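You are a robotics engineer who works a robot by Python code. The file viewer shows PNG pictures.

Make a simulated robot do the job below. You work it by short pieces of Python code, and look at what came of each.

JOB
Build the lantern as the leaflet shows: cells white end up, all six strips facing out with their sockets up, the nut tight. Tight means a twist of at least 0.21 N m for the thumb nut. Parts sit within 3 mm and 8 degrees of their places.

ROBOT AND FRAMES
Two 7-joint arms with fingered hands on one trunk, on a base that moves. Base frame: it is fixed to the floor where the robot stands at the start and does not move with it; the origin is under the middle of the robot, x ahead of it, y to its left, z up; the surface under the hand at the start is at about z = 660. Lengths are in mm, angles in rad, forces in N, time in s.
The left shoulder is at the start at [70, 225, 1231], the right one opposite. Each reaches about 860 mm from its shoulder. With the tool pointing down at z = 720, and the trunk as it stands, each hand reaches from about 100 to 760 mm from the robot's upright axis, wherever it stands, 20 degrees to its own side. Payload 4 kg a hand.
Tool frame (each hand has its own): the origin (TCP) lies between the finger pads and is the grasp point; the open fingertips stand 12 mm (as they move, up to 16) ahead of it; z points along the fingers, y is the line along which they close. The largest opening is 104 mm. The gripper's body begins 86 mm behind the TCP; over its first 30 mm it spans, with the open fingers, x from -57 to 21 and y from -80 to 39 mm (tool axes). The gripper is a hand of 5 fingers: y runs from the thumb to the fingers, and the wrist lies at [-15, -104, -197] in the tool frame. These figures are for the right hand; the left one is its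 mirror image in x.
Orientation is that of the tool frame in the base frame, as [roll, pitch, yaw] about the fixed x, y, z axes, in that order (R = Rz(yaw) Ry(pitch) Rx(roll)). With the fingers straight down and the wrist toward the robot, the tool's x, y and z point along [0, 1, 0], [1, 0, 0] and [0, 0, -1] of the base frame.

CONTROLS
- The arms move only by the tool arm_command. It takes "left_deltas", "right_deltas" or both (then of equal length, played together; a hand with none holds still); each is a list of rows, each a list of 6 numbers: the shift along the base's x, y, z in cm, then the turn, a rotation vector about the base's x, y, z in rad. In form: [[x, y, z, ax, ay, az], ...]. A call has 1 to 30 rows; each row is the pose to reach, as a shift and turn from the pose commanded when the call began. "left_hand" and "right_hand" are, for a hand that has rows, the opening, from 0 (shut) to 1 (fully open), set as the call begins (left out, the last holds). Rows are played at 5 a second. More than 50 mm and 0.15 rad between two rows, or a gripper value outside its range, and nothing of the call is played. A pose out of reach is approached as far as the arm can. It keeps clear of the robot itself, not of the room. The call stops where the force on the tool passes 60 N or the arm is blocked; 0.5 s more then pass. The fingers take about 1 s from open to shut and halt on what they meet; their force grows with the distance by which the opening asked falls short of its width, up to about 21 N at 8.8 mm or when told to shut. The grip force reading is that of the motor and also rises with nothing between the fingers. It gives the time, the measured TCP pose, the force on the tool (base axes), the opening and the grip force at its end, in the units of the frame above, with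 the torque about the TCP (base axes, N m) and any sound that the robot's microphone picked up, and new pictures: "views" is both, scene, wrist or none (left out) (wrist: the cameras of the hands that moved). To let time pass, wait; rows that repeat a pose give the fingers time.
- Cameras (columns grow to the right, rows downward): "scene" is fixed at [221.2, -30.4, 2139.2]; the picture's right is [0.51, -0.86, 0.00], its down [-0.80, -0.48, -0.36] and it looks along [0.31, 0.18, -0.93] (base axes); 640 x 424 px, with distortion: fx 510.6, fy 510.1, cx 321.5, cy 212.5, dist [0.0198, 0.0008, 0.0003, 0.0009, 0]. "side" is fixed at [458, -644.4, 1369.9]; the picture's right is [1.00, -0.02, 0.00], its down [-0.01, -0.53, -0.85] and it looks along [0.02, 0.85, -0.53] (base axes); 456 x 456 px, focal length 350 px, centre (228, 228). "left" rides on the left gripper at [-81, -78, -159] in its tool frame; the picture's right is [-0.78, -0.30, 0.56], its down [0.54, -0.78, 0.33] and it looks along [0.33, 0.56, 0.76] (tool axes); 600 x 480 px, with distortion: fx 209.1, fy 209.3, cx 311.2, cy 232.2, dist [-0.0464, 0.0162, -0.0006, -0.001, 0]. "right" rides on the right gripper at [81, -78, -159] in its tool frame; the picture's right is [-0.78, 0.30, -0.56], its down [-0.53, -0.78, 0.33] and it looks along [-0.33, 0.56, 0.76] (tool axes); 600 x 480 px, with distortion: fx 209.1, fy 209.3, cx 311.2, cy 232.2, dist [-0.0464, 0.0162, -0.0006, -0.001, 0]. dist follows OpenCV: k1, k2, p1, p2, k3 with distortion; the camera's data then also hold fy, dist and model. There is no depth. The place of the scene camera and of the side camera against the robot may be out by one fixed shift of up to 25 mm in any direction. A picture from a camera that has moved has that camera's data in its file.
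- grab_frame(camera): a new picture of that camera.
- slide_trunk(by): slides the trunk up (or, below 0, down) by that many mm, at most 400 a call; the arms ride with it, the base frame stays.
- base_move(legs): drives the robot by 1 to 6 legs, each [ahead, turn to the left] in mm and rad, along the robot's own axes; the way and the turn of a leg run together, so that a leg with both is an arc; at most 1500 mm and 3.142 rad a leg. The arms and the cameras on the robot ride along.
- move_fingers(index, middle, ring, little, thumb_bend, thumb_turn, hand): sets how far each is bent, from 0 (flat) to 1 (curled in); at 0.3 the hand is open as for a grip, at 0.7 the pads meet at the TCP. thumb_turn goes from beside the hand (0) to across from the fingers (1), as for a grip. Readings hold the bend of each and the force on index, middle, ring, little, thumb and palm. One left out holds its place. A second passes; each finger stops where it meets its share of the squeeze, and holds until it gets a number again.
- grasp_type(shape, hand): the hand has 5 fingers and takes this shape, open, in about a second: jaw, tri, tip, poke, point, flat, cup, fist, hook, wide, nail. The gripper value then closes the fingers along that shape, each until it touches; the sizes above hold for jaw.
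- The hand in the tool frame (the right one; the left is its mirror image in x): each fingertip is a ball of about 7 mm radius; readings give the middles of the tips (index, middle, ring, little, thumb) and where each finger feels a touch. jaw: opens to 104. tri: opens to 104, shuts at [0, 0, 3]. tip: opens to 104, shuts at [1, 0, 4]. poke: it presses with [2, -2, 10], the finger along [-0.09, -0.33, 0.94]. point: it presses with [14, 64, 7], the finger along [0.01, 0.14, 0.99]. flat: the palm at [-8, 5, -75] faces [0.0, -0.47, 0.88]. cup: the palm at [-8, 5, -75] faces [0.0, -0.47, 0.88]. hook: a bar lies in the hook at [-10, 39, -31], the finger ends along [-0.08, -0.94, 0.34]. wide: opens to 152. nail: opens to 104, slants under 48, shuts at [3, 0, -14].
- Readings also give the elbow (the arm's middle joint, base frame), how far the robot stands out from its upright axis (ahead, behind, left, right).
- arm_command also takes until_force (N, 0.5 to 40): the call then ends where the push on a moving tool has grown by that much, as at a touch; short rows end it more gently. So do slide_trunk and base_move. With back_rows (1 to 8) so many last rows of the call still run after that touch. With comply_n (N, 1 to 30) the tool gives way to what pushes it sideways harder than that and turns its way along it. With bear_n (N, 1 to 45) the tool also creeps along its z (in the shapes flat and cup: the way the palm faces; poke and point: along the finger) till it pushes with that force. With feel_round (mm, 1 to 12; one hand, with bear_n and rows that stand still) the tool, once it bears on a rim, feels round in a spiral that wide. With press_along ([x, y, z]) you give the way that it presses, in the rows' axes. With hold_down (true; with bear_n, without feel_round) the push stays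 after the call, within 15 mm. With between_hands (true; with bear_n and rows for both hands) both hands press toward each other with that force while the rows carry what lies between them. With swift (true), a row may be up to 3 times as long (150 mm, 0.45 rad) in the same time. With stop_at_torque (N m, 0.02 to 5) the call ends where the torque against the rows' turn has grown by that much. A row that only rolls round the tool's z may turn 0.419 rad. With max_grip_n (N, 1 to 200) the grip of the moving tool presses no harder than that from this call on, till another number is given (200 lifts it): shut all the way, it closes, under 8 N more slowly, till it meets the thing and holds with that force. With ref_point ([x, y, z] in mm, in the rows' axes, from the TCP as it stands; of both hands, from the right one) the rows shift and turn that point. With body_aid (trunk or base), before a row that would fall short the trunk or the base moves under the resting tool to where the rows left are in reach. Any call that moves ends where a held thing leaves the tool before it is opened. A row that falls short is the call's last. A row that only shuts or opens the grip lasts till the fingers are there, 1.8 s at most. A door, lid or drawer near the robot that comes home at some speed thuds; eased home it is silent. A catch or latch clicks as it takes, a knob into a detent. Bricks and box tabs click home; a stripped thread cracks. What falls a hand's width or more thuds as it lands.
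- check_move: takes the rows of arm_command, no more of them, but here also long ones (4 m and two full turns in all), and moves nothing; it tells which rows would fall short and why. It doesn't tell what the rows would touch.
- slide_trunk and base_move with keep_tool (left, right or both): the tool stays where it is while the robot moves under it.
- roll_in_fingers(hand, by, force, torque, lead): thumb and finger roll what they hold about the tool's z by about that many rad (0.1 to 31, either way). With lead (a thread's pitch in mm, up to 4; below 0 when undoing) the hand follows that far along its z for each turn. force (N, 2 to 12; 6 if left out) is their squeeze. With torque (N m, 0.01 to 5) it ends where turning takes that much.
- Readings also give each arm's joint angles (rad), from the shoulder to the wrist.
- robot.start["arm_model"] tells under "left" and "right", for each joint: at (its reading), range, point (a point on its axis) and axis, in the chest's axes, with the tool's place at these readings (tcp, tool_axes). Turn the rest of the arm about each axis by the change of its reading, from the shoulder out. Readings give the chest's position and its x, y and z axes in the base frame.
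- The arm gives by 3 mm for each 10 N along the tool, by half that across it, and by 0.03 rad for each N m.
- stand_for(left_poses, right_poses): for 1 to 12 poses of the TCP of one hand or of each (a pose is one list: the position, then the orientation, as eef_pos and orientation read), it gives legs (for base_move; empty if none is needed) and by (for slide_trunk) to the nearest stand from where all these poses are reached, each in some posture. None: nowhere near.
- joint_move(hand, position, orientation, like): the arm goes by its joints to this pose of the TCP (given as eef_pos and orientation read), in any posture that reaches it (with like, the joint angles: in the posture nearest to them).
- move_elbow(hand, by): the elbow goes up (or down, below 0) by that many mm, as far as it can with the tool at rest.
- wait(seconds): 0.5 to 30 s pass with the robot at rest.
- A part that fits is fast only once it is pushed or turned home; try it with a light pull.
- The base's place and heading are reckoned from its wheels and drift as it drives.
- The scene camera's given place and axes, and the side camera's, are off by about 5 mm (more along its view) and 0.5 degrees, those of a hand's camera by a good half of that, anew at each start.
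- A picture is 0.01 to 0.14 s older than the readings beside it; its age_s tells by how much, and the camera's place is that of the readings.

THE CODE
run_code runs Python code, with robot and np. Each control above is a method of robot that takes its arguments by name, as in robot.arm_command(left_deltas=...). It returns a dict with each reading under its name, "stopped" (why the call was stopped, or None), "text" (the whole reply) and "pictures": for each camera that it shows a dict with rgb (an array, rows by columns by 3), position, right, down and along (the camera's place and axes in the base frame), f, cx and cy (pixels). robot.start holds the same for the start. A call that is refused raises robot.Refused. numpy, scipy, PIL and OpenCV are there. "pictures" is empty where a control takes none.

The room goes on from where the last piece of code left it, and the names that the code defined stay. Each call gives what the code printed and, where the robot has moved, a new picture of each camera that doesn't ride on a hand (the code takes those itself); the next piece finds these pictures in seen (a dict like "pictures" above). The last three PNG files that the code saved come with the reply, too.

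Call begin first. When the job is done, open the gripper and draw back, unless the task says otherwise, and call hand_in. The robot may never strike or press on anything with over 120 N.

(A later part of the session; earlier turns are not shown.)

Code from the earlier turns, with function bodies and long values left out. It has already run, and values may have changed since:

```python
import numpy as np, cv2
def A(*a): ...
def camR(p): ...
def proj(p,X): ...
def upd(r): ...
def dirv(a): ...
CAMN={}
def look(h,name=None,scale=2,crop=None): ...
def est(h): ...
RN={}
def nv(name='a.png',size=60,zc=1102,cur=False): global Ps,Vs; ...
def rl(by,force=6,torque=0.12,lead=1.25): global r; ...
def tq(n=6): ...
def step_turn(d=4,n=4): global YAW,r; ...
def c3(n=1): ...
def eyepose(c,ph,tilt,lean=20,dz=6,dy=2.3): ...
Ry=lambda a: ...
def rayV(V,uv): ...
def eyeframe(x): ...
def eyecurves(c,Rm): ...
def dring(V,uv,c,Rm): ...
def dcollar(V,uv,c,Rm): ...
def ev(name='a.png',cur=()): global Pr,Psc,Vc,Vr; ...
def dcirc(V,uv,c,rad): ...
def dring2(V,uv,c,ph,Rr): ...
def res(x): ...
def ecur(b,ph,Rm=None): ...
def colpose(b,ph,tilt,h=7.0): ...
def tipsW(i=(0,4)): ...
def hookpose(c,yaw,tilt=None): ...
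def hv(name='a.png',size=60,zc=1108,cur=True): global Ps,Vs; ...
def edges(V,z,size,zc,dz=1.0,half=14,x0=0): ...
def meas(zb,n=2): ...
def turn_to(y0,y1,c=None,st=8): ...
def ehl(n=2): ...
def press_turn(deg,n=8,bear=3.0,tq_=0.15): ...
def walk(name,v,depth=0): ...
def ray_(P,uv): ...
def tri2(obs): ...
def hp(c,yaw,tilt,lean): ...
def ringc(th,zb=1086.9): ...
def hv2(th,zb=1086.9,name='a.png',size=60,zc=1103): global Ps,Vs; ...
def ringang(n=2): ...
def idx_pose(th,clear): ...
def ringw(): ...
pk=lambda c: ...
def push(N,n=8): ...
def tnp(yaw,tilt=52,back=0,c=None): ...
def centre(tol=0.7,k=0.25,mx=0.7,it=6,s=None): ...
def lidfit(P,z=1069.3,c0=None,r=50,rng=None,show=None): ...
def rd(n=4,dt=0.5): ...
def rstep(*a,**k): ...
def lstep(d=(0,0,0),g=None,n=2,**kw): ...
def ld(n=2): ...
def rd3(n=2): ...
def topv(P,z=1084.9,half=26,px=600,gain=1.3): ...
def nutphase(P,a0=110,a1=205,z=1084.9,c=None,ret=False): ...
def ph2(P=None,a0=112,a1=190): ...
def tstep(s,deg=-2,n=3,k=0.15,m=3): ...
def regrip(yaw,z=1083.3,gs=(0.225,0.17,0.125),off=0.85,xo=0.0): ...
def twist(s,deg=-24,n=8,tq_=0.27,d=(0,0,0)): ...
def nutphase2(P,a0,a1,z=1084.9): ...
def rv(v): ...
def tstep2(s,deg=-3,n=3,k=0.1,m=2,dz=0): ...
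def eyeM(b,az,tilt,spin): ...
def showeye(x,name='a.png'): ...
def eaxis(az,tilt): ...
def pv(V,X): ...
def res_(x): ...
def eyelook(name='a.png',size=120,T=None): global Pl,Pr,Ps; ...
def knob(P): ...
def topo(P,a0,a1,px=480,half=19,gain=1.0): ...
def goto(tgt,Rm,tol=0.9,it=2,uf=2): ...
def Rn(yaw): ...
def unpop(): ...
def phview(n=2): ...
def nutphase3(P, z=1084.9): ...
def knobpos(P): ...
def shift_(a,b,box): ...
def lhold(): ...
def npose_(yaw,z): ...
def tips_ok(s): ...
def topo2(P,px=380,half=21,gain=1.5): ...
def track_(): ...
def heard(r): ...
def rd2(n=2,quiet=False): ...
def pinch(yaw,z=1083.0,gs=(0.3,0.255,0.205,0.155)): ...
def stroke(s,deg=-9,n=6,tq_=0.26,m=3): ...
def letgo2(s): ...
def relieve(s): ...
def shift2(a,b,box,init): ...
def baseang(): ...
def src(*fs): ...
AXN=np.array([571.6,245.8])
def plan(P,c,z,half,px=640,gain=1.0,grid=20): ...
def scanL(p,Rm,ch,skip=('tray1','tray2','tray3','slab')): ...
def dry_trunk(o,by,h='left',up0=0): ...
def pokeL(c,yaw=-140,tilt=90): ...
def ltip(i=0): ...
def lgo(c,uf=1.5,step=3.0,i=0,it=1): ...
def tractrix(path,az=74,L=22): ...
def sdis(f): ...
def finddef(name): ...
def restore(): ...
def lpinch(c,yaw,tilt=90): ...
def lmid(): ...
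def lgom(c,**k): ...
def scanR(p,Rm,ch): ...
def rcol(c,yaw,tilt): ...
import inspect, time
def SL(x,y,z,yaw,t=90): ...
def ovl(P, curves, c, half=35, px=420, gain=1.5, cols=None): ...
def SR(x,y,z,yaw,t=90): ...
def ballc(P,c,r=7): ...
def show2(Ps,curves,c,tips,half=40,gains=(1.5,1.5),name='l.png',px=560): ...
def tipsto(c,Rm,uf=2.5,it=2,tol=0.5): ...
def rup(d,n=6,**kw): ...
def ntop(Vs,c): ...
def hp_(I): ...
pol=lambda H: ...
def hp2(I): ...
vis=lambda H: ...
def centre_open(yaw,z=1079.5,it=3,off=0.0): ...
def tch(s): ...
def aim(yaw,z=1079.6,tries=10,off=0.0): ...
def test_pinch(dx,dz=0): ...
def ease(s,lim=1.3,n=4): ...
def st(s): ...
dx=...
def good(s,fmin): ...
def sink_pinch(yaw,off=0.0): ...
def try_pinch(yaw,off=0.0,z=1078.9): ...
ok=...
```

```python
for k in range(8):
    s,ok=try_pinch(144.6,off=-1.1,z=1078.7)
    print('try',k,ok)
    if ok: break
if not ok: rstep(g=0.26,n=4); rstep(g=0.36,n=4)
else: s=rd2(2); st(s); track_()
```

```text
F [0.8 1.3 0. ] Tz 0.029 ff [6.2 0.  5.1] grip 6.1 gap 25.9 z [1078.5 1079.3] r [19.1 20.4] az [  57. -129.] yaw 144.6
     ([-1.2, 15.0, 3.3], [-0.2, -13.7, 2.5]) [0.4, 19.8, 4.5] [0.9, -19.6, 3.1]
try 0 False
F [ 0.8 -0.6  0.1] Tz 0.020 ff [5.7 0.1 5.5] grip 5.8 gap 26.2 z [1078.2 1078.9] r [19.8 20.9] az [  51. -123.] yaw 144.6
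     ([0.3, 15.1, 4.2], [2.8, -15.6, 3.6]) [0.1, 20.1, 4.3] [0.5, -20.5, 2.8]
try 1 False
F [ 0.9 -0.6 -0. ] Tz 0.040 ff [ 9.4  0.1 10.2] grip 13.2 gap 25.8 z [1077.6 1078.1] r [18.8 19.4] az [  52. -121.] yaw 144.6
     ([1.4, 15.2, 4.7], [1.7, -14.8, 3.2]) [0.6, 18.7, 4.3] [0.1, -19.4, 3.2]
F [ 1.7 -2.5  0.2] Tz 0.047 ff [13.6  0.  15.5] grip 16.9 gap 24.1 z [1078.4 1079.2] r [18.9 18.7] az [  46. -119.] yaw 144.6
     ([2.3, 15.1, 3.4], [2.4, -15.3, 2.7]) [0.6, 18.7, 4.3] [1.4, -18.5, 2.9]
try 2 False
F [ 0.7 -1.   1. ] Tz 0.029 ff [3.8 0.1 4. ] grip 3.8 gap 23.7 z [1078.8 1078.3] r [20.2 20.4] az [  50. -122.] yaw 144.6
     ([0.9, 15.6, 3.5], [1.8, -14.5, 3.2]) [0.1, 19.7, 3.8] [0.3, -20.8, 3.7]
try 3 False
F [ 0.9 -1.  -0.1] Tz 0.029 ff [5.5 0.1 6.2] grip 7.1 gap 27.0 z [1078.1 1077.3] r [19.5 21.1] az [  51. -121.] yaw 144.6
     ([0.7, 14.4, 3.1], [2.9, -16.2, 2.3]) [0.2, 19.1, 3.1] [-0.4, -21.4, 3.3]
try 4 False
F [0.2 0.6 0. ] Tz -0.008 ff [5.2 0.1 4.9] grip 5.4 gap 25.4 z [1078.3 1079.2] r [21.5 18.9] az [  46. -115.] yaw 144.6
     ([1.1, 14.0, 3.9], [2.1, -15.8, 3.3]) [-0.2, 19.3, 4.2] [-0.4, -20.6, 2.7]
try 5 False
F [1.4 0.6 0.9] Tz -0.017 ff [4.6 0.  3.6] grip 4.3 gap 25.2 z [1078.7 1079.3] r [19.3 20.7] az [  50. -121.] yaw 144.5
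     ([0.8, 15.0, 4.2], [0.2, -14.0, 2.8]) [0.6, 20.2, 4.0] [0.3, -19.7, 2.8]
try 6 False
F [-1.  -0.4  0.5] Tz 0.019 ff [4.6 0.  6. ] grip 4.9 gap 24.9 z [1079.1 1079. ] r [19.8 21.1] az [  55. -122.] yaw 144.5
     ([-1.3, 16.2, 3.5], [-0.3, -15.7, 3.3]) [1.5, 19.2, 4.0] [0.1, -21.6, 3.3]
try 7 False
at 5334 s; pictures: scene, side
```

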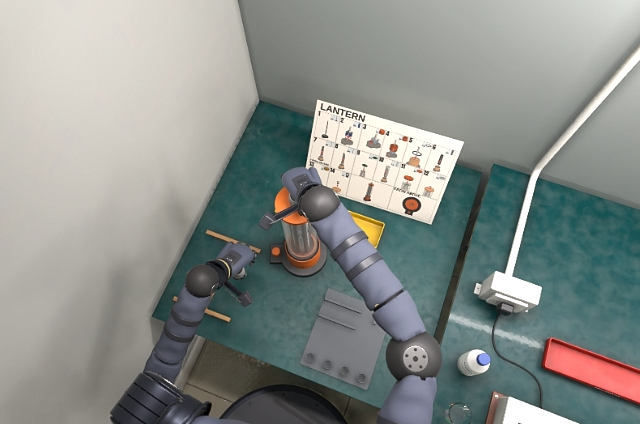

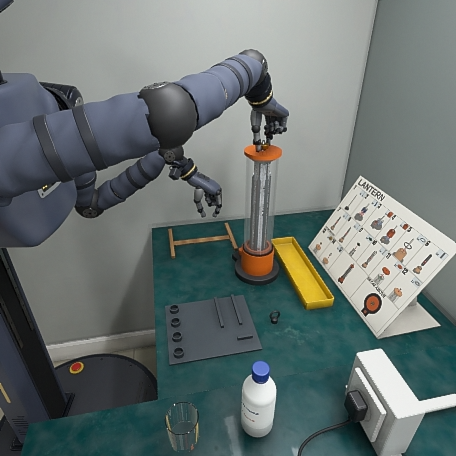

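```python
import io,contextlib
t0=time.time()
for k in range(16):
    buf=io.StringIO()
    with contextlib.redirect_stdout(buf):
        if k%2==0:
            rstep(g=0.26,n=3); rstep(g=0.5,n=4); upd(robot.grasp_type(shape='tip',hand='right')); rstep(g=0.4,n=5,max_grip_n=200)
        s,ok=try_pinch(144.4,off=-0.5,z=1078.8)
    L=[l for l in buf.getvalue().split('\n') if l.startswith('F ')]
    print(k,ok,len(L),L[-1][:150])
    if ok or time.time()-t0>200: break
if not ok: rstep(g=0.26,n=4); rstep(g=0.36,n=4)
else: s=rd2(2); st(s); track_()
print(time.time()-t0)
```

```text
0 False 1 F [-1.7 -0.3  0.4] Tz 0.031 ff [5.2 0.  6.2] grip 6.3 gap 26.7 z [1080.4 1079.2] r [20.2 20.1] az [  53. -128.] yaw 144.6
1 False 2 F [-3.6  3.8  0.1] Tz 0.045 ff [10.9  0.   8.1] grip 11.8 gap 21.4 z [1079.1 1081.5] r [19.4 16.5] az [  66. -150.] yaw 144.9
2 False 1 F [ 2.8  1.2 -0.2] Tz -0.006 ff [7.9 0.1 4.8] grip 8.7 gap 24.7 z [1077.8 1079.4] r [21.5 19. ] az [  39. -110.] yaw 144.0
3 True 3 F [1.8 0.7 1.2] Tz 0.023 ff [18.5  0.1 17.6] grip 20.8 gap 24.5 z [1078.2 1078.5] r [20.3 17. ] az [  53. -121.] yaw 144.3
F [1.9 0.5 0.9] Tz 0.058 ff [18.6  0.  17.6] grip 20.7 gap 24.5 z [1078.2 1078.5] r [20.3 17.1] az [  53. -121.] yaw 144.3
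     ([0.8, 16.6, 4.1], [1.0, -13.0, 3.0]) [1.5, 20.1, 3.9] [0.7, -17.2, 2.9]
         nut [23.9, 0.17, 0.2] near side [20.5, 0.13, 0.13] base CW (9.6, array([ 7.43, -2.5 ]), 0.86)
113.86286354064941
at 5387 s; pictures: scene, side
```

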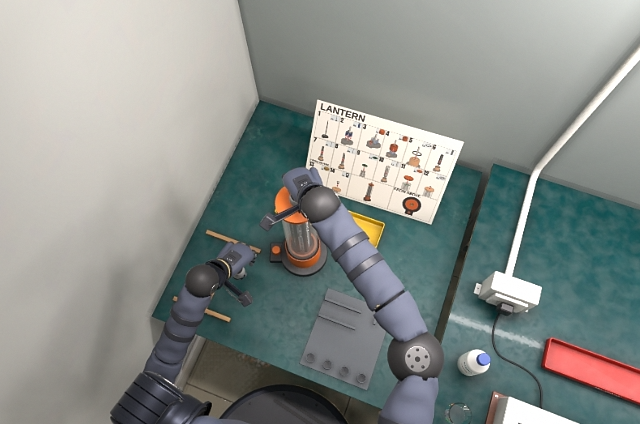

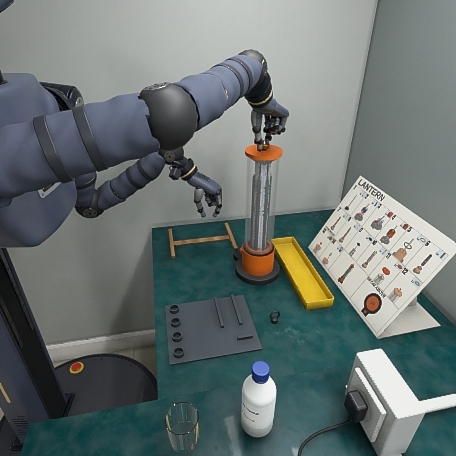

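```python
AXN[:]=s['tips'].mean(0)[:2]*0.6+AXN*0.4; print(AXN)
log=[]
for k in range(10):
    if s['ff'][[0,4]].min()<16 or not tips_ok(s): print('weak'); break
    if s['T'][2]>0.272: break
    deg=-3.0 if s['T'][2]<0.17 else -2.0
    s,r=stroke(s,deg,n=4,tq_=float(max(0.07,0.30-s['T'][2])),m=4); track_()
    ft=s['r']['right_fingertips']; print('   x',ft[0][0],ft[4][0])
    if max(abs(ft[0][0]),abs(ft[4][0]))>3.4 or np.linalg.norm(s['F'][:2])>3.2: break
```

```text
[572.003 247.369]
  end: Tz 0.14 
F [-3.2  2.3 -0.1] Tz 0.104 ff [17.9  0.  17.6] grip 21.3 gap 23.6 z [1077.8 1079. ] r [20.9 17.6] az [  57. -141.] yaw 141.7
         nut [23.3, 0.16, 0.21] near side [22.2, 0.19, 0.21] base CW (9.6, array([ 7.35, -2.61]), 0.862)
   x 0.2 2.1
at 5391 s; pictures: scene, side
```

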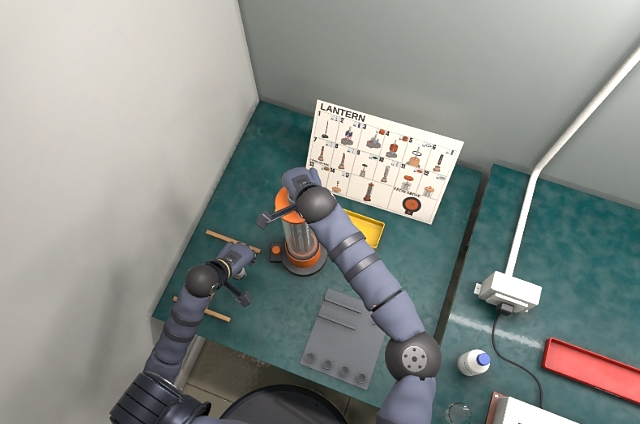

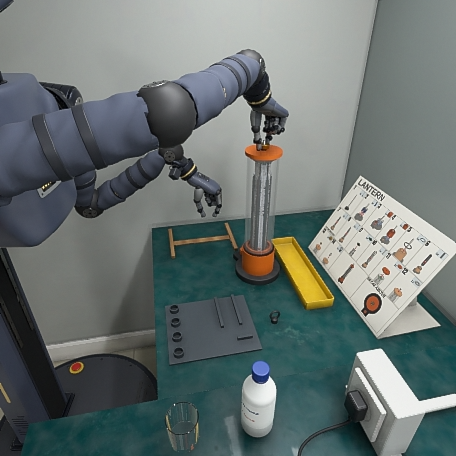

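```python
s=rd2(2); st(s)
PR=look('right'); print(nutphase3(PR))
im=plan(PR,AXN,1084.9,35,px=600,grid=0)
c_=np.array(nutphase3(PR)[:2]); print((s['tips'].mean(0)[:2]-c_)@s['R'][:2,:2])
th=np.linspace(0,2*np.pi,36,endpoint=False)[:,None]
show2((PR,),[A(*c_,1084.9)+14.7*np.c_[np.cos(th),np.sin(th),0*th]],A(*c_,1080),s['tips'],half=35,gains=(1.3,))
```

```text
F [-3.4  1.4 -0.3] Tz -0.053 ff [15.8  0.  19.3] grip 21.0 gap 25.0 z [1077.5 1079. ] r [20.  16.7] az [  61. -138.] yaw 141.4
     ([1.3, 14.6, 2.7], [0.5, -12.9, 1.4]) [2.4, 19.3, 3.9] [2.0, -16.9, 1.9]
[np.float64(572.4), np.float64(247.6), np.float64(21.3), np.float64(0.11), np.float64(0.21)]
[3.222 1.214]
at 5392 s; pictures: scene, side, l.png
```

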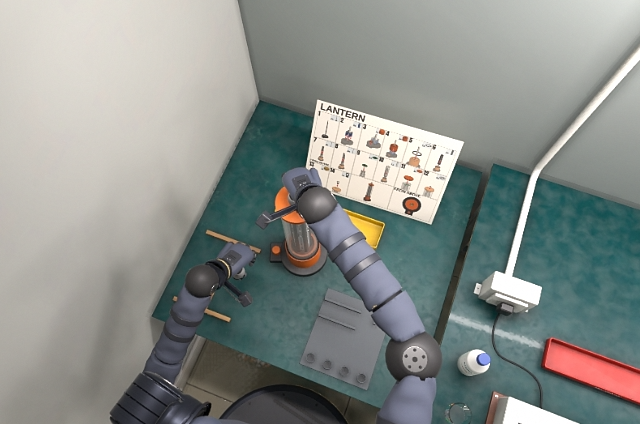

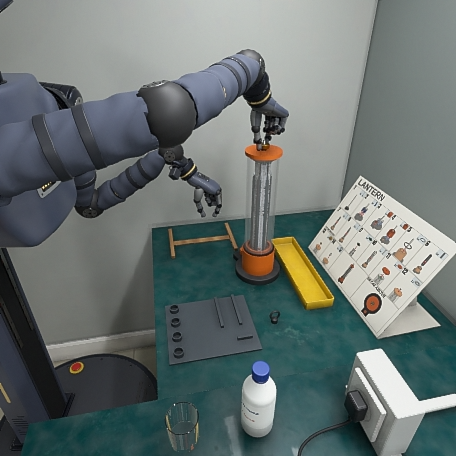

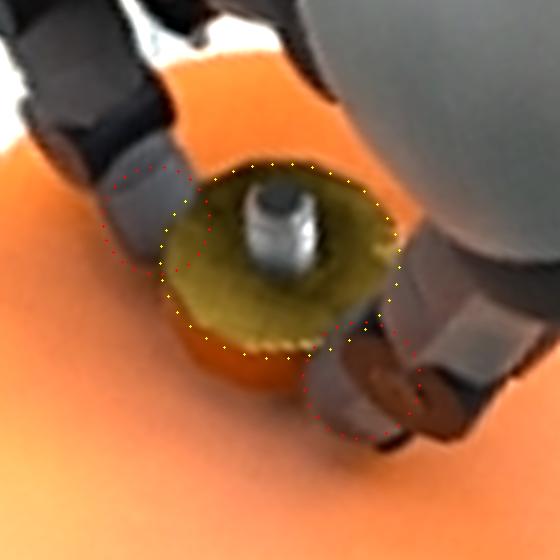

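```python
rstep(g=0.22,n=4); rstep(g=0.42,n=5)
rup((0,0,30),n=6)
P=phview(3); print(baseang())
print(lidfit(P,c0=AXN,rng=0.3))
```

```text
R t=5397 p [571.3, 246.5, 1123.7] F [0.2, -0.5, 0.5] T [-0.04, 0.0, 0.03] gap 43.5 grip 0.0 ff [0.0, 0.0, 0.0, 0.0, 0.1, 0.0]  
phase [[np.float64(572.5), np.float64(246.6), np.float64(22.4), np.float64(0.17), np.float64(0.1)], [np.float64(572.5), np.float64(246.6), np.float64(22.3), np.float64(0.16), np.float64(0.1)], [np.float64(572.5), np.float64(246.6), np.float64(22.3), np.float64(0.15), np.float64(0.1)]]
(9.5, array([ 7.72, -2.47]), 0.864)
(array([572.284, 246.444]), 33, np.float64(0.23040522476343))
at 5397 s; pictures: scene, side
```

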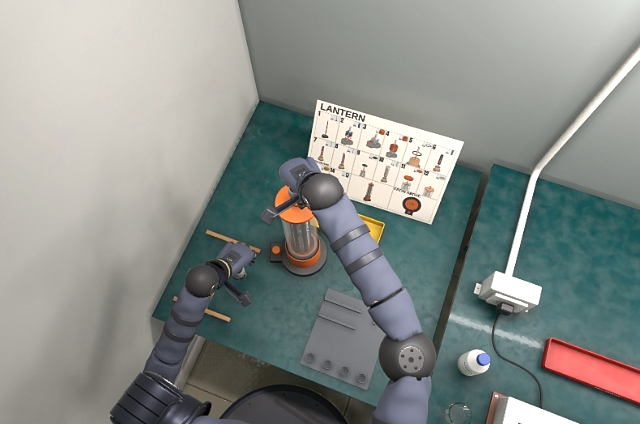

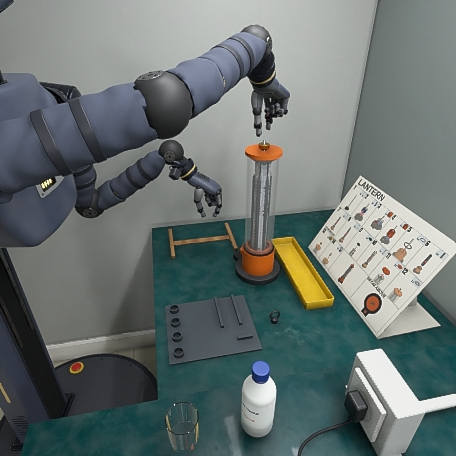

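```python
AXN[:]=[572.5,246.3]
s=goto([*AXN,1105],Rn(143.8),it=1)
s=goto([*AXN,1082.3],Rn(143.8),it=1)
def nutpix():
    P=look('right'); c=nutphase3(P); X=A(c[0],c[1],1084.9)
    uv=proj(P,X[None])[0,:2]
    Rt=camR(P)@RN['right'].T; v=Rt.T@(X-P['position'])+CAMN['right']
    return uv,v,P
for k,g in enumerate((0.36,0.40,0.36,0.40,None,None,0.36)):
    rstep(g=g,n=4); robot.wait(seconds=0.5); uv,v,P=nutpix(); s=rd2(1,quiet=True)
    print(g,uv.round(2),'tool',v.round(1),'p',s['p'])
```

```text
F [ 0.3  0.2 -0.1] Tz 0.020 ff [0.  0.1 0.1] grip 0.0 gap 43.5 z [1119.4 1120.2] r [27.6 30.5] az [  62. -122.] yaw 149.7
F [ 0.3  0.1 -0.1] Tz -0.020 ff [0.  0.1 0. ] grip 0.0 gap 43.5 z [1101.3 1101.7] r [29.8 28.3] az [  54. -126.] yaw 143.8
F [ 0.2  0.  -0.4] Tz 0.010 ff [0. 0. 0.] grip 0.1 gap 43.5 z [1101.3 1101.7] r [29.8 28.4] az [  54. -126.] yaw 143.8
F [ 0.2 -0.3  0.3] Tz 0.000 ff [0. 0. 0.] grip 0.0 gap 43.5 z [1080.  1079.9] r [27.6 30.5] az [  55. -127.] yaw 143.9
0.36 [309.54 268.5 ] tool [ 2.5  0.8 -4.4] p [ 571.9  246.  1084.1]
0.4 [309.56 268.64] tool [ 2.5  0.6 -4.4] p [ 571.8  246.  1084. ]
0.36 [309.54 268.53] tool [ 2.5  0.7 -4.4] p [ 571.8  246.  1084. ]
0.4 [309.55 268.59] tool [ 2.5  0.7 -4.4] p [ 571.8  246.  1084.1]
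None [309.53 268.65] tool [ 2.5  0.6 -4.4] p [ 571.8  246.  1084.1]
None [309.54 268.59] tool [ 2.5  0.7 -4.4] p [ 571.8  246.  1084. ]
0.36 [309.54 268.53] tool [ 2.5  0.7 -4.4] p [ 571.8  246.  1084. ]
at 5416 s; pictures: scene, side
```

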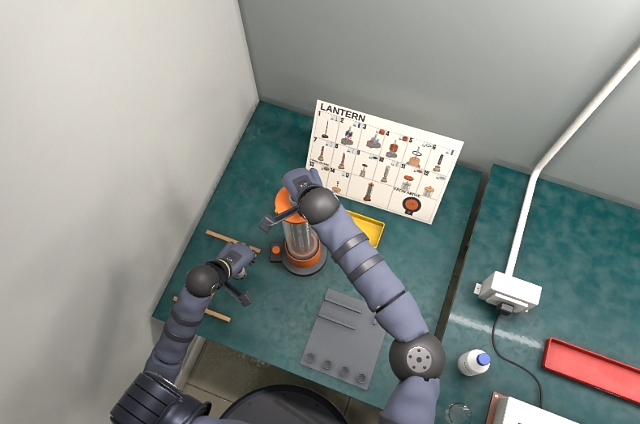

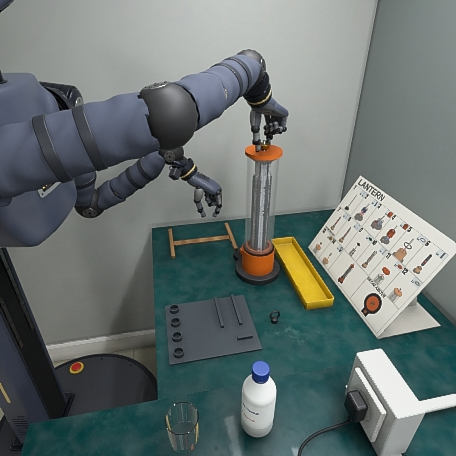

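```python
def light(n=3):
    rstep(g=0.255,n=6); rstep(g=0.2,n=5)
    out=[robot.wait(seconds=0.5) for _ in range(n)]; upd(out[-1])
    s=rd2(1,quiet=True); F=np.mean([o['left_mean force' if 0 else 'right_mean force'] for o in out]+[s['F']],0)
    T_=np.array([[o['right_touch'][0],o['right_touch'][4]] for o in out if o.get('right_touch') and o['right_touch'][0] and o['right_touch'][4]]).mean(0)
    Ft=F@s['R']; print('  Ft',Ft.round(1),'ff',s['ff'][[0,4]].round(1),'touch',T_.round(1).tolist(),'z',s['tips'][:,2].round(1))
    return s,Ft,T_
print(est('right')[0])
ok=False
for k in range(12):
    s,Ft,T_=light()
    mx=T_[:,0].mean()
    if s['ff'][[0,4]].min()>8 and abs(Ft[0])<1.0 and abs(mx-0.1)<0.8: ok=True; break
    rstep(g=0.26,n=3); rstep(g=0.36,n=4)
    dx=float(np.clip((mx-0.1)*0.3-Ft[0]*0.1,-0.6,0.6)); dy=float(np.clip(Ft[1]*0.4,-0.6,0.6)) if abs(Ft[1])>0.6 else 0
    print('     dx %.2f dy %.2f'%(dx,dy))
    rstep(s['R']@A(dx,dy,0),n=3)
print(ok)
```

```text
[ 571.294  245.437 1083.453]
  Ft [ 2.   2.3 -0.4] ff [11.4  9. ] touch [[-2.1, 17.0, 3.6], [-0.8, -12.9, 1.7]] z [1080.2 1081. ]
     dx -0.60 dy 0.60
  Ft [ 2.3  1.1 -0.2] ff [11.8 10.8] touch [[-1.3, 16.9, 3.9], [-1.2, -12.9, 2.0]] z [1080.6 1081.8]
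     dx -0.60 dy 0.46
  Ft [1.  2.2 0.2] ff [13.3 11.3] touch [[-1.1, 16.0, 4.5], [0.8, -13.9, 2.2]] z [1079.6 1080.2]
True
at 5440 s; pictures: scene, side
```

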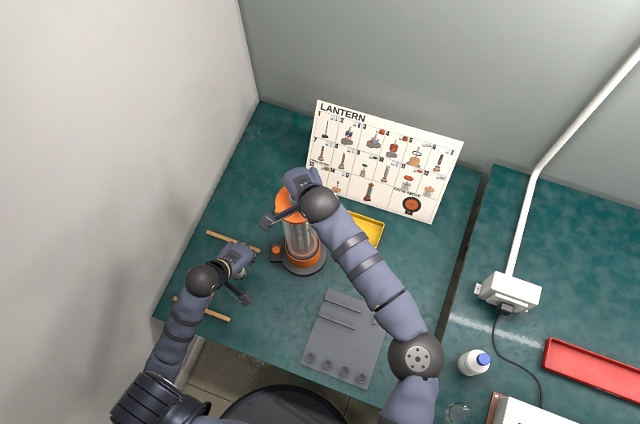

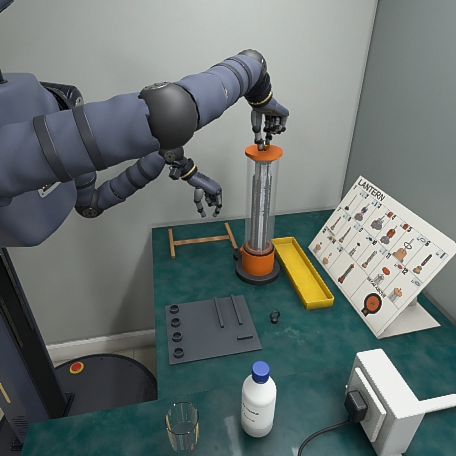

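```python
def stroke2(s,deg,m=4):
    Ft=s['F']@s['R']; t=tch(s); my=np.clip((t[0][1]+t[1][1])/2,-2,2) if t and t[0] and t[1] else 0
    dy=float(np.clip(Ft[1]*0.25,-0.5,0.5)); dz=0.25 if s['F'][2]>3 else (-0.15 if s['F'][2]<0.8 else 0)
    d=s['R']@A(0,dy,0)+A(0,0,dz); ref=s['R']@A(0.2,my*0.7,3.4); n=4
    rows=[[*(d/10*(i+1)/n),0,0,np.radians(deg)*(i+1)/n] for i in range(n)]
    r=robot.arm_command(right_deltas=[[float(x) for x in w] for w in rows],ref_point=[float(x) for x in ref]); upd(r); heard(r)
    print('  end: Tz',r['right_wrist_torque'][2],r['stopped'] or '')
    return rd2(m)
rstep(s['R']@A(0,0.5,0),g=0.16,n=5); s=rd2(1); st(s)
if good(s,12) and s['ff'][[0,4]].min()<18: rstep(g=0.125,n=5); s=rd2(1); st(s)
track_()
for k in range(10):
    if not good(s,16): print('not good'); break
    if s['T'][2]>0.272: break
    deg=-3.0 if s['T'][2]<0.17 else -2.0
    s=stroke2(s,deg); track_(); st(s)
```

```text
F [2.6 0.2 0.9] Tz 0.082 ff [19.9  0.1 18. ] grip 19.8 gap 24.5 z [1078.7 1080.6] r [19.7 18.4] az [  55. -122.] yaw 143.9
     ([0.9, 16.3, 4.2], [0.5, -13.9, 1.5]) [2.8, 18.7, 4.6] [0.9, -19.2, 1.7]
         nut [22.9, 0.09, 0.17] near side [21.6, 0.17, 0.18] base CW (9.6, array([ 7.71, -2.25]), 0.861)
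not good
at 5441 s; pictures: scene, side
```

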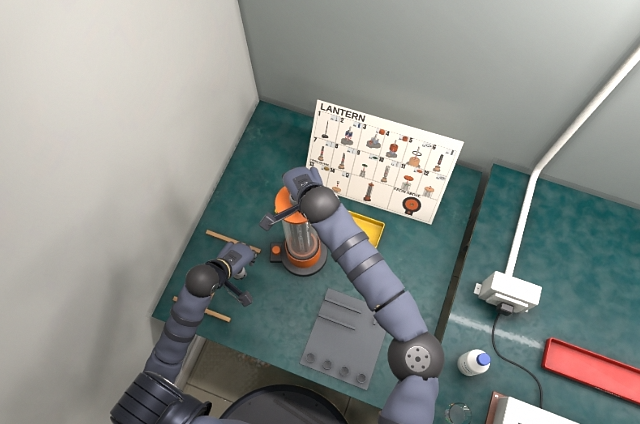

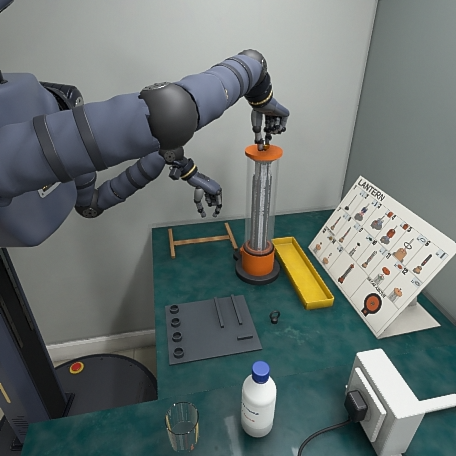

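```python
def good2(s,fmin):
    ft=s['r']['right_fingertips']
    return s['ff'][[0,4]].min()>fmin and np.linalg.norm(s['F'][:2])<3.4 and max(abs(ft[0][0]),abs(ft[4][0]))<4.2 and tips_ok(s)
s=rd2(2); st(s)
for k in range(10):
    if not good2(s,16): print('not good'); break
    if s['T'][2]>0.272: break
    deg=-2.5 if s['T'][2]<0.17 else -2.0
    s=stroke2(s,deg); track_(); st(s)
```

```text
F [0.2 2.7 0.1] Tz 0.073 ff [16.2  0.  12.6] grip 16.3 gap 22.6 z [1079.  1080.3] r [20.7 15.7] az [  60. -143.] yaw 144.2
     ([-2.1, 14.1, 4.3], [0.6, -14.2, 3.3]) [0.1, 18.6, 4.1] [2.6, -16.9, 1.9]
not good
at 5442 s; pictures: scene, side
```

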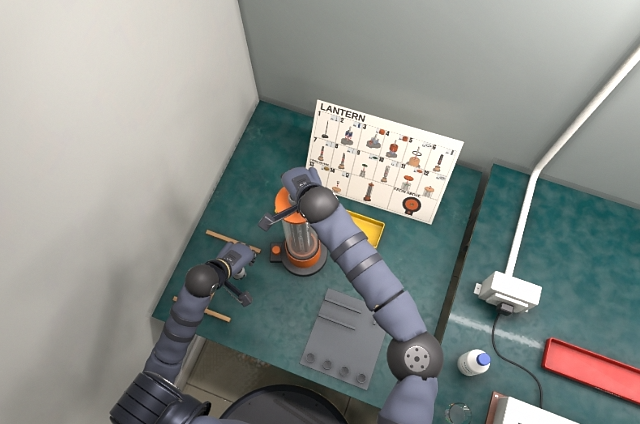

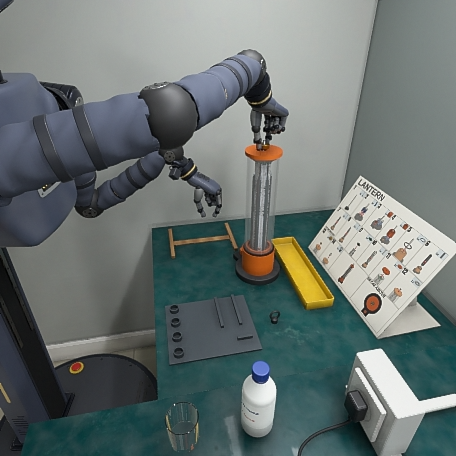

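```python
rstep(g=0.22,n=4); rstep(g=0.38,n=5); robot.wait(seconds=0.5)
uv,v,P=nutpix(); print(uv,v,nutphase3(P),baseang())
rstep(s['R']@A(0,0.9,0)+A(0,0,-0.5),n=3)
ok=False
for k in range(12):
    s,Ft,T_=light()
    mx=T_[:,0].mean(); my=T_[:,1].mean()
    if s['ff'][[0,4]].min()>8 and abs(Ft[0])<0.8 and abs(mx+0.2)<0.7 and abs(Ft[1])<1.0: ok=True; break
    rstep(g=0.26,n=3); rstep(g=0.36,n=4)
    dx=float(np.clip((mx+0.2)*0.3-Ft[0]*0.1,-0.6,0.6)); dy=float(np.clip(Ft[1]*0.35,-0.6,0.6)) if abs(Ft[1])>0.5 else 0
    print('     dx %.2f dy %.2f'%(dx,dy))
    rstep(s['R']@A(dx,dy,0),n=3)
print(ok); track_()
if not ok: rstep(g=0.36,n=4)
```

```text
[308.478 270.22 ] [ 3.218 -1.491 -4.912] [np.float64(572.6), np.float64(246.7), np.float64(20.8), np.float64(0.11), np.float64(0.08)] (9.6, array([ 7.45, -2.55]), 0.864)
  Ft [ 1.3  0.  -0.2] ff [ 9.9 10.2] touch [[-0.5, 15.6, 3.8], [0.1, -13.6, 3.1]] z [1079.2 1078.9]
     dx -0.13 dy 0.00
  Ft [1.6 0.5 0.1] ff [11.7 11.3] touch [[-0.2, 15.6, 4.0], [1.1, -14.3, 3.0]] z [1077.2 1078. ]
     dx 0.04 dy 0.00
  Ft [-1.2  0.1 -1. ] ff [3.9 3.7] touch [[0.5, 16.2, 3.9], [1.2, -13.8, 2.9]] z [1078.9 1079.1]
     dx 0.45 dy 0.00
  Ft [ 1.9  0.6 -0. ] ff [10.3 10.5] touch [[-0.3, 15.0, 4.0], [-0.6, -14.1, 3.3]] z [1079.3 1081.4]
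     dx -0.27 dy 0.22
  Ft [ 1.  -0.3  0.1] ff [10.1 10.2] touch [[-1.1, 16.1, 4.0], [1.4, -14.0, 3.0]] z [1078.2 1077.8]
     dx 0.01 dy 0.00
  Ft [ 0.8 -0.2 -0.9] ff [10.7 11. ] touch [[-1.1, 16.3, 4.4], [0.8, -13.8, 2.5]] z [1079.7 1078.9]
     dx -0.08 dy 0.00
  Ft [ 0.3  0.2 -0.3] ff [11.2 11.3] touch [[-0.7, 15.0, 3.6], [1.1, -14.7, 3.0]] z [1078.7 1078.6]
True
         nut [22.2, 0.16, 0.18] near side [20.5, 0.15, 0.12] base CW (9.6, array([ 7.53, -2.42]), 0.859)
at 5505 s; pictures: scene, side
```

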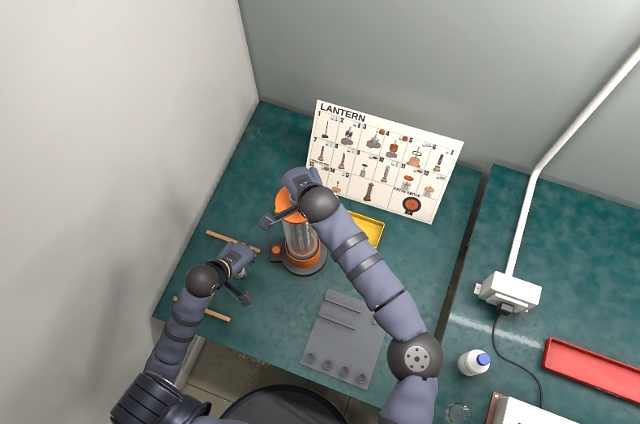

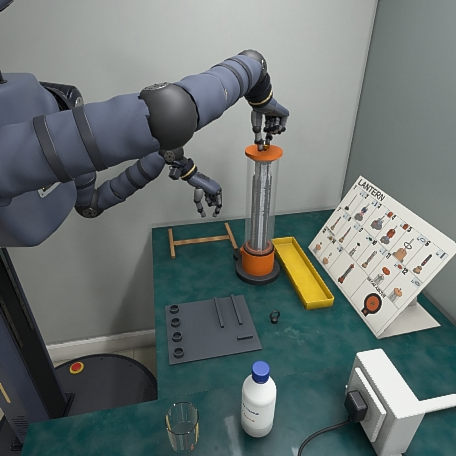

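```python
s=rd2(1); s=stroke2(s,-2.0,m=2); st(s)
if good2(s,8):
    rstep(g=0.165,n=5); s=rd2(1); st(s)
    if good2(s,12) and s['ff'][[0,4]].min()<17: rstep(g=0.13,n=5); s=rd2(1); st(s)
    track_()
    for k in range(10):
        if not good2(s,16): print('not good'); break
        if s['T'][2]>0.272: break
        deg=-2.5 if s['T'][2]<0.17 else -2.0
        s=stroke2(s,deg); track_(); st(s)
if not good2(s,8): rstep(g=0.22,n=4); rstep(g=0.38,n=5); print('released')
```

```text
F [-0.   0.3 -0.1] Tz 0.080 ff [11.3  0.  11.4] grip 12.4 gap 25.8 z [1078.7 1078.6] r [21.9 17.1] az [  59. -126.] yaw 144.0
  end: Tz 0.05 
F [-0.5 -0.1  0.3] Tz 0.095 ff [11.9  0.1 11.9] grip 13.3 gap 26.1 z [1078.6 1078.5] r [20.4 18.6] az [  54. -124.] yaw 142.3
     ([-0.1, 14.9, 3.8], [0.4, -15.5, 3.4]) [1.6, 19.2, 4.0] [-0.2, -19.7, 3.1]
F [-0.2  0.4  1.1] Tz 0.041 ff [14.5  0.1 14.8] grip 15.7 gap 23.6 z [1079.6 1079.6] r [19.9 18.3] az [  55. -126.] yaw 142.2
     ([0.4, 14.7, 3.9], [-0.8, -14.6, 3.3]) [2.1, 18.8, 3.3] [0.4, -19.3, 2.3]
F [-2.1  2.   0.5] Tz 0.073 ff [18.6  0.  17.4] grip 21.1 gap 22.6 z [1078.5 1078.9] r [20.6 18.3] az [  54. -138.] yaw 142.3
     ([-0.9, 15.3, 4.3], [-0.4, -13.7, 3.2]) [0.6, 19.3, 4.3] [3.2, -19.2, 2.9]
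         nut [24.1, 0.12, 0.14] near side [22.2, 0.2, 0.2] base CW (9.5, array([ 8.02, -2.19]), 0.862)
  end: Tz 0.1 
F [-2.5  2.8  0. ] Tz 0.081 ff [19.6  0.  18.1] grip 20.8 gap 22.6 z [1078.8 1079.1] r [21.4 15.9] az [  56. -139.] yaw 139.6
         nut [23.7, 0.16, 0.17] near side [19.5, 0.18, 0.25] base CW (9.6, array([ 7.51, -2.45]), 0.86)
     ([-1.1, 14.8, 4.3], [-1.2, -13.5, 3.2]) [0.6, 19.3, 4.3] [0.8, -17.7, 3.0]
not good
released
at 5517 s; pictures: scene, side
```

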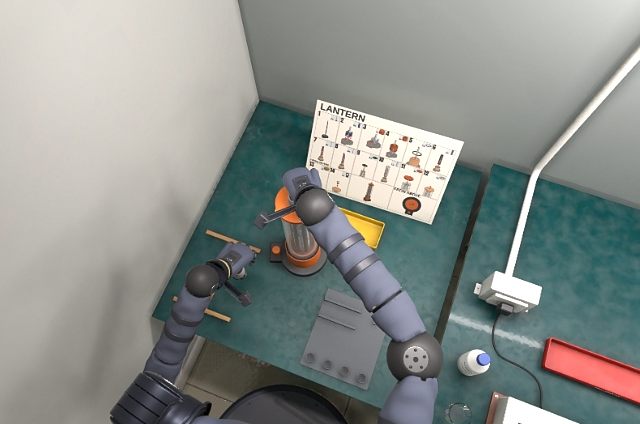

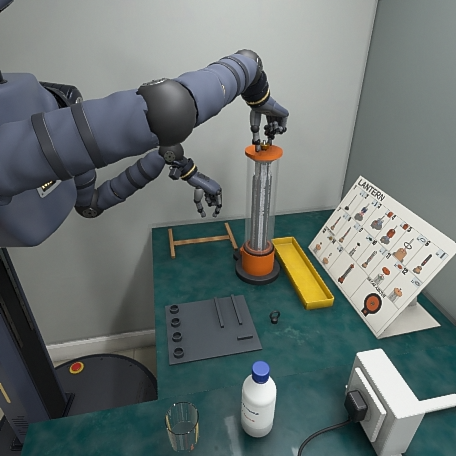

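```python
robot.wait(seconds=0.5); uv,v,P=nutpix(); print(uv,v,nutphase3(P),baseang())
s=rd2(1); yw=np.degrees(np.arctan2(s['R'][1,0],s['R'][0,0]))
rstep(yaw=158.3-yw,ref=s['R']@A(0.2,0,3.4),n=6); s=rd2(1)
def centre(nmax=10):
    for k in range(nmax):
        s,Ft,T_=light()
        mx=T_[:,0].mean(); my=T_[:,1].mean()
        if s['ff'][[0,4]].min()>8 and abs(Ft[0])<0.9 and abs(mx)<0.8 and abs(Ft[1])<1.0: return s,True
        rstep(g=0.26,n=3); rstep(g=0.36,n=4)
        dx=float(np.clip(mx*0.3-Ft[0]*0.1,-0.6,0.6)); dy=float(np.clip(Ft[1]*0.35,-0.6,0.6)) if abs(Ft[1])>0.5 else 0
        print('     dx %.2f dy %.2f'%(dx,dy))
        rstep(s['R']@A(dx,dy,0),n=3)
    return s,False
s,ok=centre()
print(ok); track_()
if not ok: rstep(g=0.36,n=4)
```

```text
[308.389 270.618] [ 3.598 -2.284 -5.75 ] [np.float64(572.2), np.float64(246.7), np.float64(20.3), np.float64(0.12), np.float64(0.09)] (9.5, array([ 7.77, -2.44]), 0.86)
F [-0.1  0.2 -0.4] Tz 0.010 ff [0.  0.  0.1] grip 0.1 gap 40.6 z [1079.4 1078.7] r [27.7 27.2] az [  49. -129.] yaw 139.5
F [ 0.1 -0.1 -0.1] Tz -0.040 ff [0. 0. 0.] grip 0.1 gap 40.6 z [1079.1 1078.4] r [28.3 26.8] az [  65. -107.] yaw 158.2
  Ft [-0.1 -1.2  0. ] ff [ 9.3 10.7] touch [[0.0, 14.3, 2.9], [1.6, -13.0, 2.8]] z [1079.5 1079. ]
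     dx 0.25 dy -0.41
  Ft [ 0.6  0.6 -0.6] ff [7.5 6.7] touch [[-0.9, 14.3, 3.7], [-0.3, -14.2, 2.9]] z [1078. 1078.]
     dx -0.25 dy 0.23
  Ft [ 0.1  1.3 -0.1] ff [9.2 7.5] touch [[-0.3, 13.4, 3.9], [0.9, -13.8, 2.9]] z [1079.  1078.7]
     dx 0.08 dy 0.45
  Ft [ 0.4  0.2 -0.6] ff [9.5 9.4] touch [[-0.0, 14.0, 4.0], [1.1, -13.3, 2.7]] z [1077.2 1078. ]
True
         nut [1.9, 0.05, 0.31] near side [3.7, 0.33, 0.47] base CW (9.0, array([ 9.89, -1.14]), 0.862)
at 5553 s; pictures: scene, side
```

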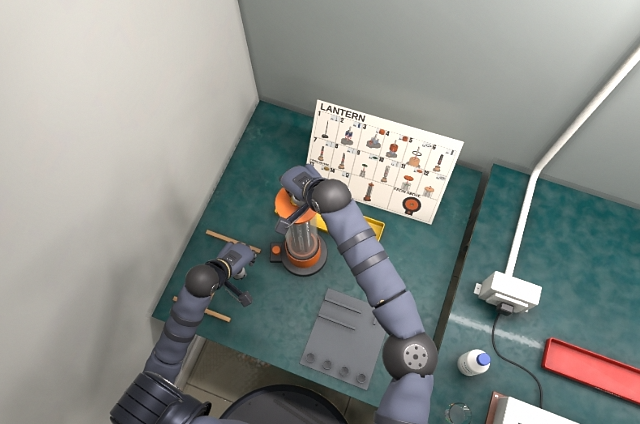

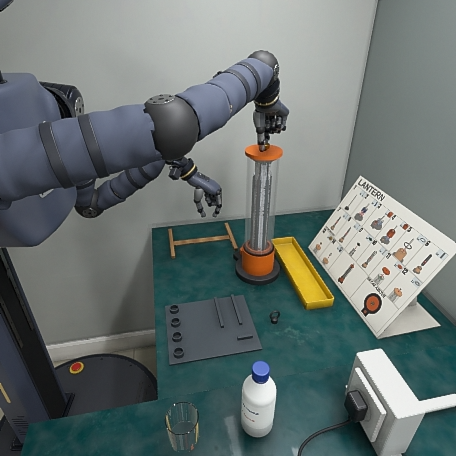

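```python
s=rd2(1); st(s)
rstep(g=0.165,n=5); s=rd2(1); st(s)
if good2(s,12) and s['ff'][[0,4]].min()<17: rstep(g=0.13,n=5); s=rd2(1); st(s)
track_()
for k in range(12):
    if not good2(s,16): print('not good'); break
    if s['T'][2]>0.275: break
    deg=-2.5 if s['T'][2]<0.17 else -2.0
    s=stroke2(s,deg); track_(); st(s)
if not good2(s,16): rstep(g=0.22,n=4); rstep(g=0.38,n=5); print('released')
```

```text
F [-0.2  0.4  0.3] Tz 0.010 ff [8.5 0.  8.6] grip 8.9 gap 23.8 z [1077.4 1078. ] r [19.  18.7] az [  67. -109.] yaw 158.4
     ([-0.3, 14.2, 3.9], [0.9, -13.3, 2.4]) [0.1, 18.4, 4.5] [-0.4, -19.2, 2.9]
F [-0.5  0.4  0.8] Tz 0.020 ff [11.7  0.  11. ] grip 11.2 gap 22.2 z [1077.5 1078.1] r [19.  18.7] az [  67. -108.] yaw 158.4
     ([0.5, 13.5, 3.2], [1.0, -13.1, 2.5]) [0.1, 18.4, 4.5] [-0.4, -19.2, 2.9]
         nut [14.6, 0.08, 0.23] near side [10.4, 0.31, 0.31] base CW (9.0, array([ 9.85, -1.21]), 0.862)
not good
released
at 5559 s; pictures: scene, side
```

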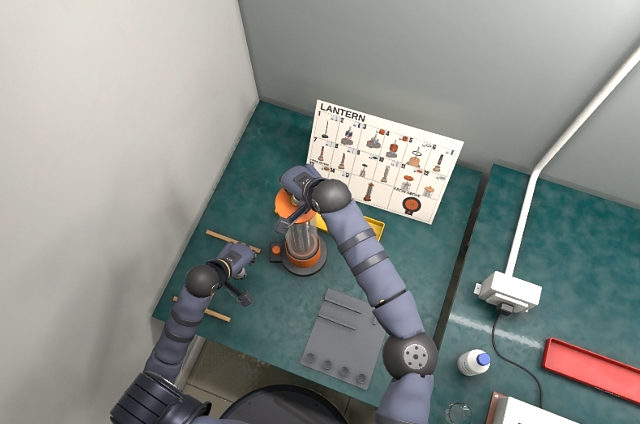

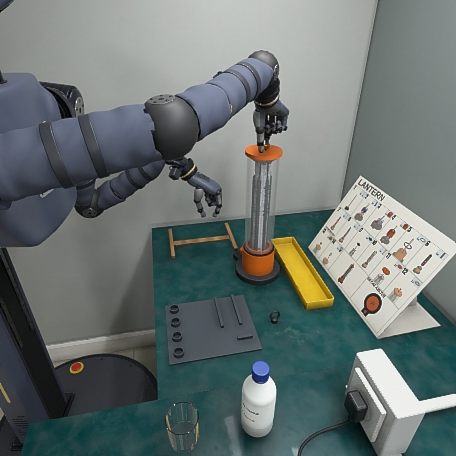

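```python
s,ok=centre(6)
if ok:
    for g in (0.165,0.13,0.095,0.06):
        rstep(g=g,n=5); s=rd2(1); st(s)
        if not good2(s,8) or s['ff'][[0,4]].min()>18: break
    for k in range(12):
        if not good2(s,16): print('not good'); break
        if s['T'][2]>0.275: break
        deg=-2.5 if s['T'][2]<0.17 else -2.0
        s=stroke2(s,deg); track_(); st(s)
if not good2(s,16): rstep(g=0.22,n=4); rstep(g=0.38,n=5); print('released')
```

```text
Ft [-0.1 -0.5  0. ] ff [7.3 7.5] touch [[-0.1, 14.3, 3.3], [1.2, -12.9, 2.9]] z [1079.4 1077.2]
     dx 0.16 dy 0.00
  Ft [-0.5  1.1 -0.2] ff [6.2 5.2] touch [[-0.1, 13.9, 4.5], [1.1, -13.8, 3.2]] z [1078.5 1078.1]
     dx 0.20 dy 0.39
  Ft [ 0.2 -0.3 -0. ] ff [7.  7.4] touch [[-0.2, 14.2, 4.0], [-0.1, -13.9, 3.0]] z [1078.1 1078.3]
     dx -0.07 dy 0.00
  Ft [ 0.1 -0.3  0.2] ff [7.5 7.6] touch [[-0.2, 14.3, 3.9], [0.0, -14.2, 3.3]] z [1077.2 1078.2]
     dx -0.03 dy 0.00
  Ft [-0.1  0.  -0.1] ff [7.8 7.7] touch [[-0.1, 13.8, 3.2], [1.3, -14.4, 3.1]] z [1077.  1077.8]
     dx 0.20 dy 0.00
  Ft [-0.1 -0.1 -0. ] ff [6.9 7.3] touch [[0.2, 12.8, 4.1], [0.2, -14.5, 3.2]] z [1078.2 1077.9]
     dx 0.07 dy 0.00
released
at 5614 s; pictures: scene, side
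```

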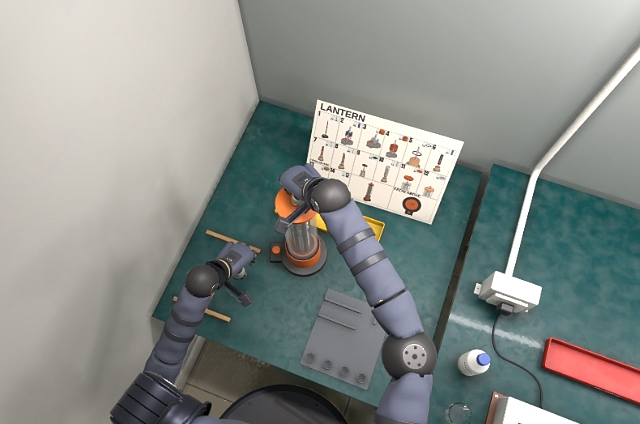

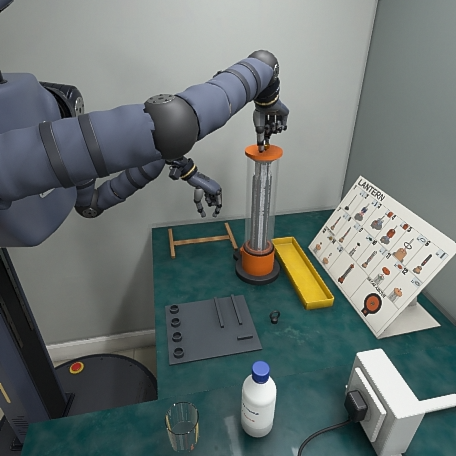

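```python
s,Ft,T_=light()
for g in (0.165,0.13,0.095,0.06):
    rstep(g=g,n=5); s=rd2(1); st(s)
    if not good2(s,6) or s['ff'][[0,4]].min()>18: break
for k in range(12):
    if not good2(s,16): print('not good'); break
    if s['T'][2]>0.275: break
    deg=-2.5 if s['T'][2]<0.17 else -2.0
    s=stroke2(s,deg); track_(); st(s)
if not good2(s,16): rstep(g=0.22,n=4); rstep(g=0.38,n=5); print('released')
```

```text
Ft [ 0.6 -0.5  0.1] ff [9.2 9.3] touch [[-0.2, 13.7, 3.2], [0.4, -14.2, 3.4]] z [1079.1 1077.9]
F [-1.  0.  0.] Tz 0.022 ff [14.  0. 14.] grip 15.2 gap 23.4 z [1078.6 1078.2] r [21.1 17.3] az [  70. -109.] yaw 158.3
     ([-0.6, 13.8, 2.9], [0.0, -13.9, 3.1]) [1.0, 19.0, 3.6] [-0.4, -19.3, 3.0]
F [-1.8 -0.   0.2] Tz 0.053 ff [18.7  0.  19.1] grip 20.8 gap 22.9 z [1078.9 1077.7] r [19.4 17.4] az [  70. -106.] yaw 158.1
     ([-0.3, 13.8, 2.3], [-0.3, -14.1, 2.6]) [0.8, 17.4, 3.3] [-1.6, -19.3, 3.5]
  end: Tz 0.05 
F [-1.2 -0.7  0. ] Tz 0.077 ff [19.2  0.1 20. ] grip 21.0 gap 22.8 z [1079.  1077.9] r [20.2 16.7] az [  67. -107.] yaw 156.0
         nut [28.4, 0.1, 0.31] near side [4.9, 0.11, 0.46] base CW (8.9, array([10.01, -1.11]), 0.862)
     ([0.2, 14.2, 3.8], [0.1, -14.8, 3.1]) [0.8, 17.4, 3.3] [-1.6, -19.3, 3.5]
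  end: Tz 0.13 
F [-0.2  0.5  0.6] Tz 0.106 ff [20.  0. 20.] grip 20.8 gap 22.8 z [1079.2 1079.7] r [18.4 17.7] az [  58. -113.] yaw 153.3
         nut [20.1, 0.08, 0.17] near side [19.7, 0.15, 0.17] base CW (9.6, array([ 8.04, -2.08]), 0.859)
     ([2.5, 14.0, 3.5], [1.4, -14.5, 2.9]) [1.3, 17.7, 4.2] [1.8, -18.3, 2.8]
  end: Tz 0.16 
F [ 0.1 -0.3  0.5] Tz 0.197 ff [20.6  0.  20.8] grip 20.8 gap 22.4 z [1079.2 1079.1] r [18.4 17.3] az [  58. -114.] yaw 151.1
         nut [19.9, 0.12, 0.19] near side [20.5, 0.09, 0.29] base CW (9.5, array([ 7.97, -2.13]), 0.868)
     ([0.3, 13.6, 3.8], [1.2, -13.6, 3.1]) [1.3, 17.7, 4.2] [0.9, -17.9, 3.3]
  end: Tz 0.24 
F [ 1.3 -0.8  2.6] Tz 0.247 ff [21.4  0.  21.9] grip 21.1 gap 22.6 z [1079.  1078.9] r [18.4 17.3] az [  56. -116.] yaw 149.3
         nut [18.2, 0.11, 0.17] near side [17.9, 0.1, 0.22] base CW (8.9, array([ 9.97, -1.12]), 0.863)
     ([2.3, 14.6, 3.5], [0.9, -14.5, 3.4]) [1.3, 17.7, 4.2] [0.9, -17.9, 3.3]
  end: Tz 0.23 
F [ 1.3 -2.2  2.2] Tz 0.263 ff [20.8  0.  22.3] grip 21.4 gap 22.6 z [1079. 1079.] r [18.7 18.6] az [  53. -119.] yaw 147.0
         nut [15.9, 0.06, 0.21] near side [14.6, 0.34, 0.18] base CW (8.9, array([10.06, -1.13]), 0.859)
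     ([2.8, 14.1, 4.1], [2.4, -13.7, 3.1]) [1.3, 17.7, 4.2] [1.3, -19.4, 3.2]
  end: Tz 0.29 
F [ 3.  -1.6  2.1] Tz 0.299 ff [21.4  0.  21.7] grip 21.2 gap 22.7 z [1079.1 1079.2] r [18.6 17.9] az [  51. -123.] yaw 145.4
         nut [17.3, 0.12, 0.23] near side [12.8, 0.22, 0.17] base CW (9.8, array([ 7.56, -2.27]), 0.866)
     ([2.5, 14.8, 4.6], [3.2, -13.7, 2.7]) [1.3, 17.7, 4.2] [2.3, -18.7, 2.9]
at 5642 s; pictures: scene, side
```

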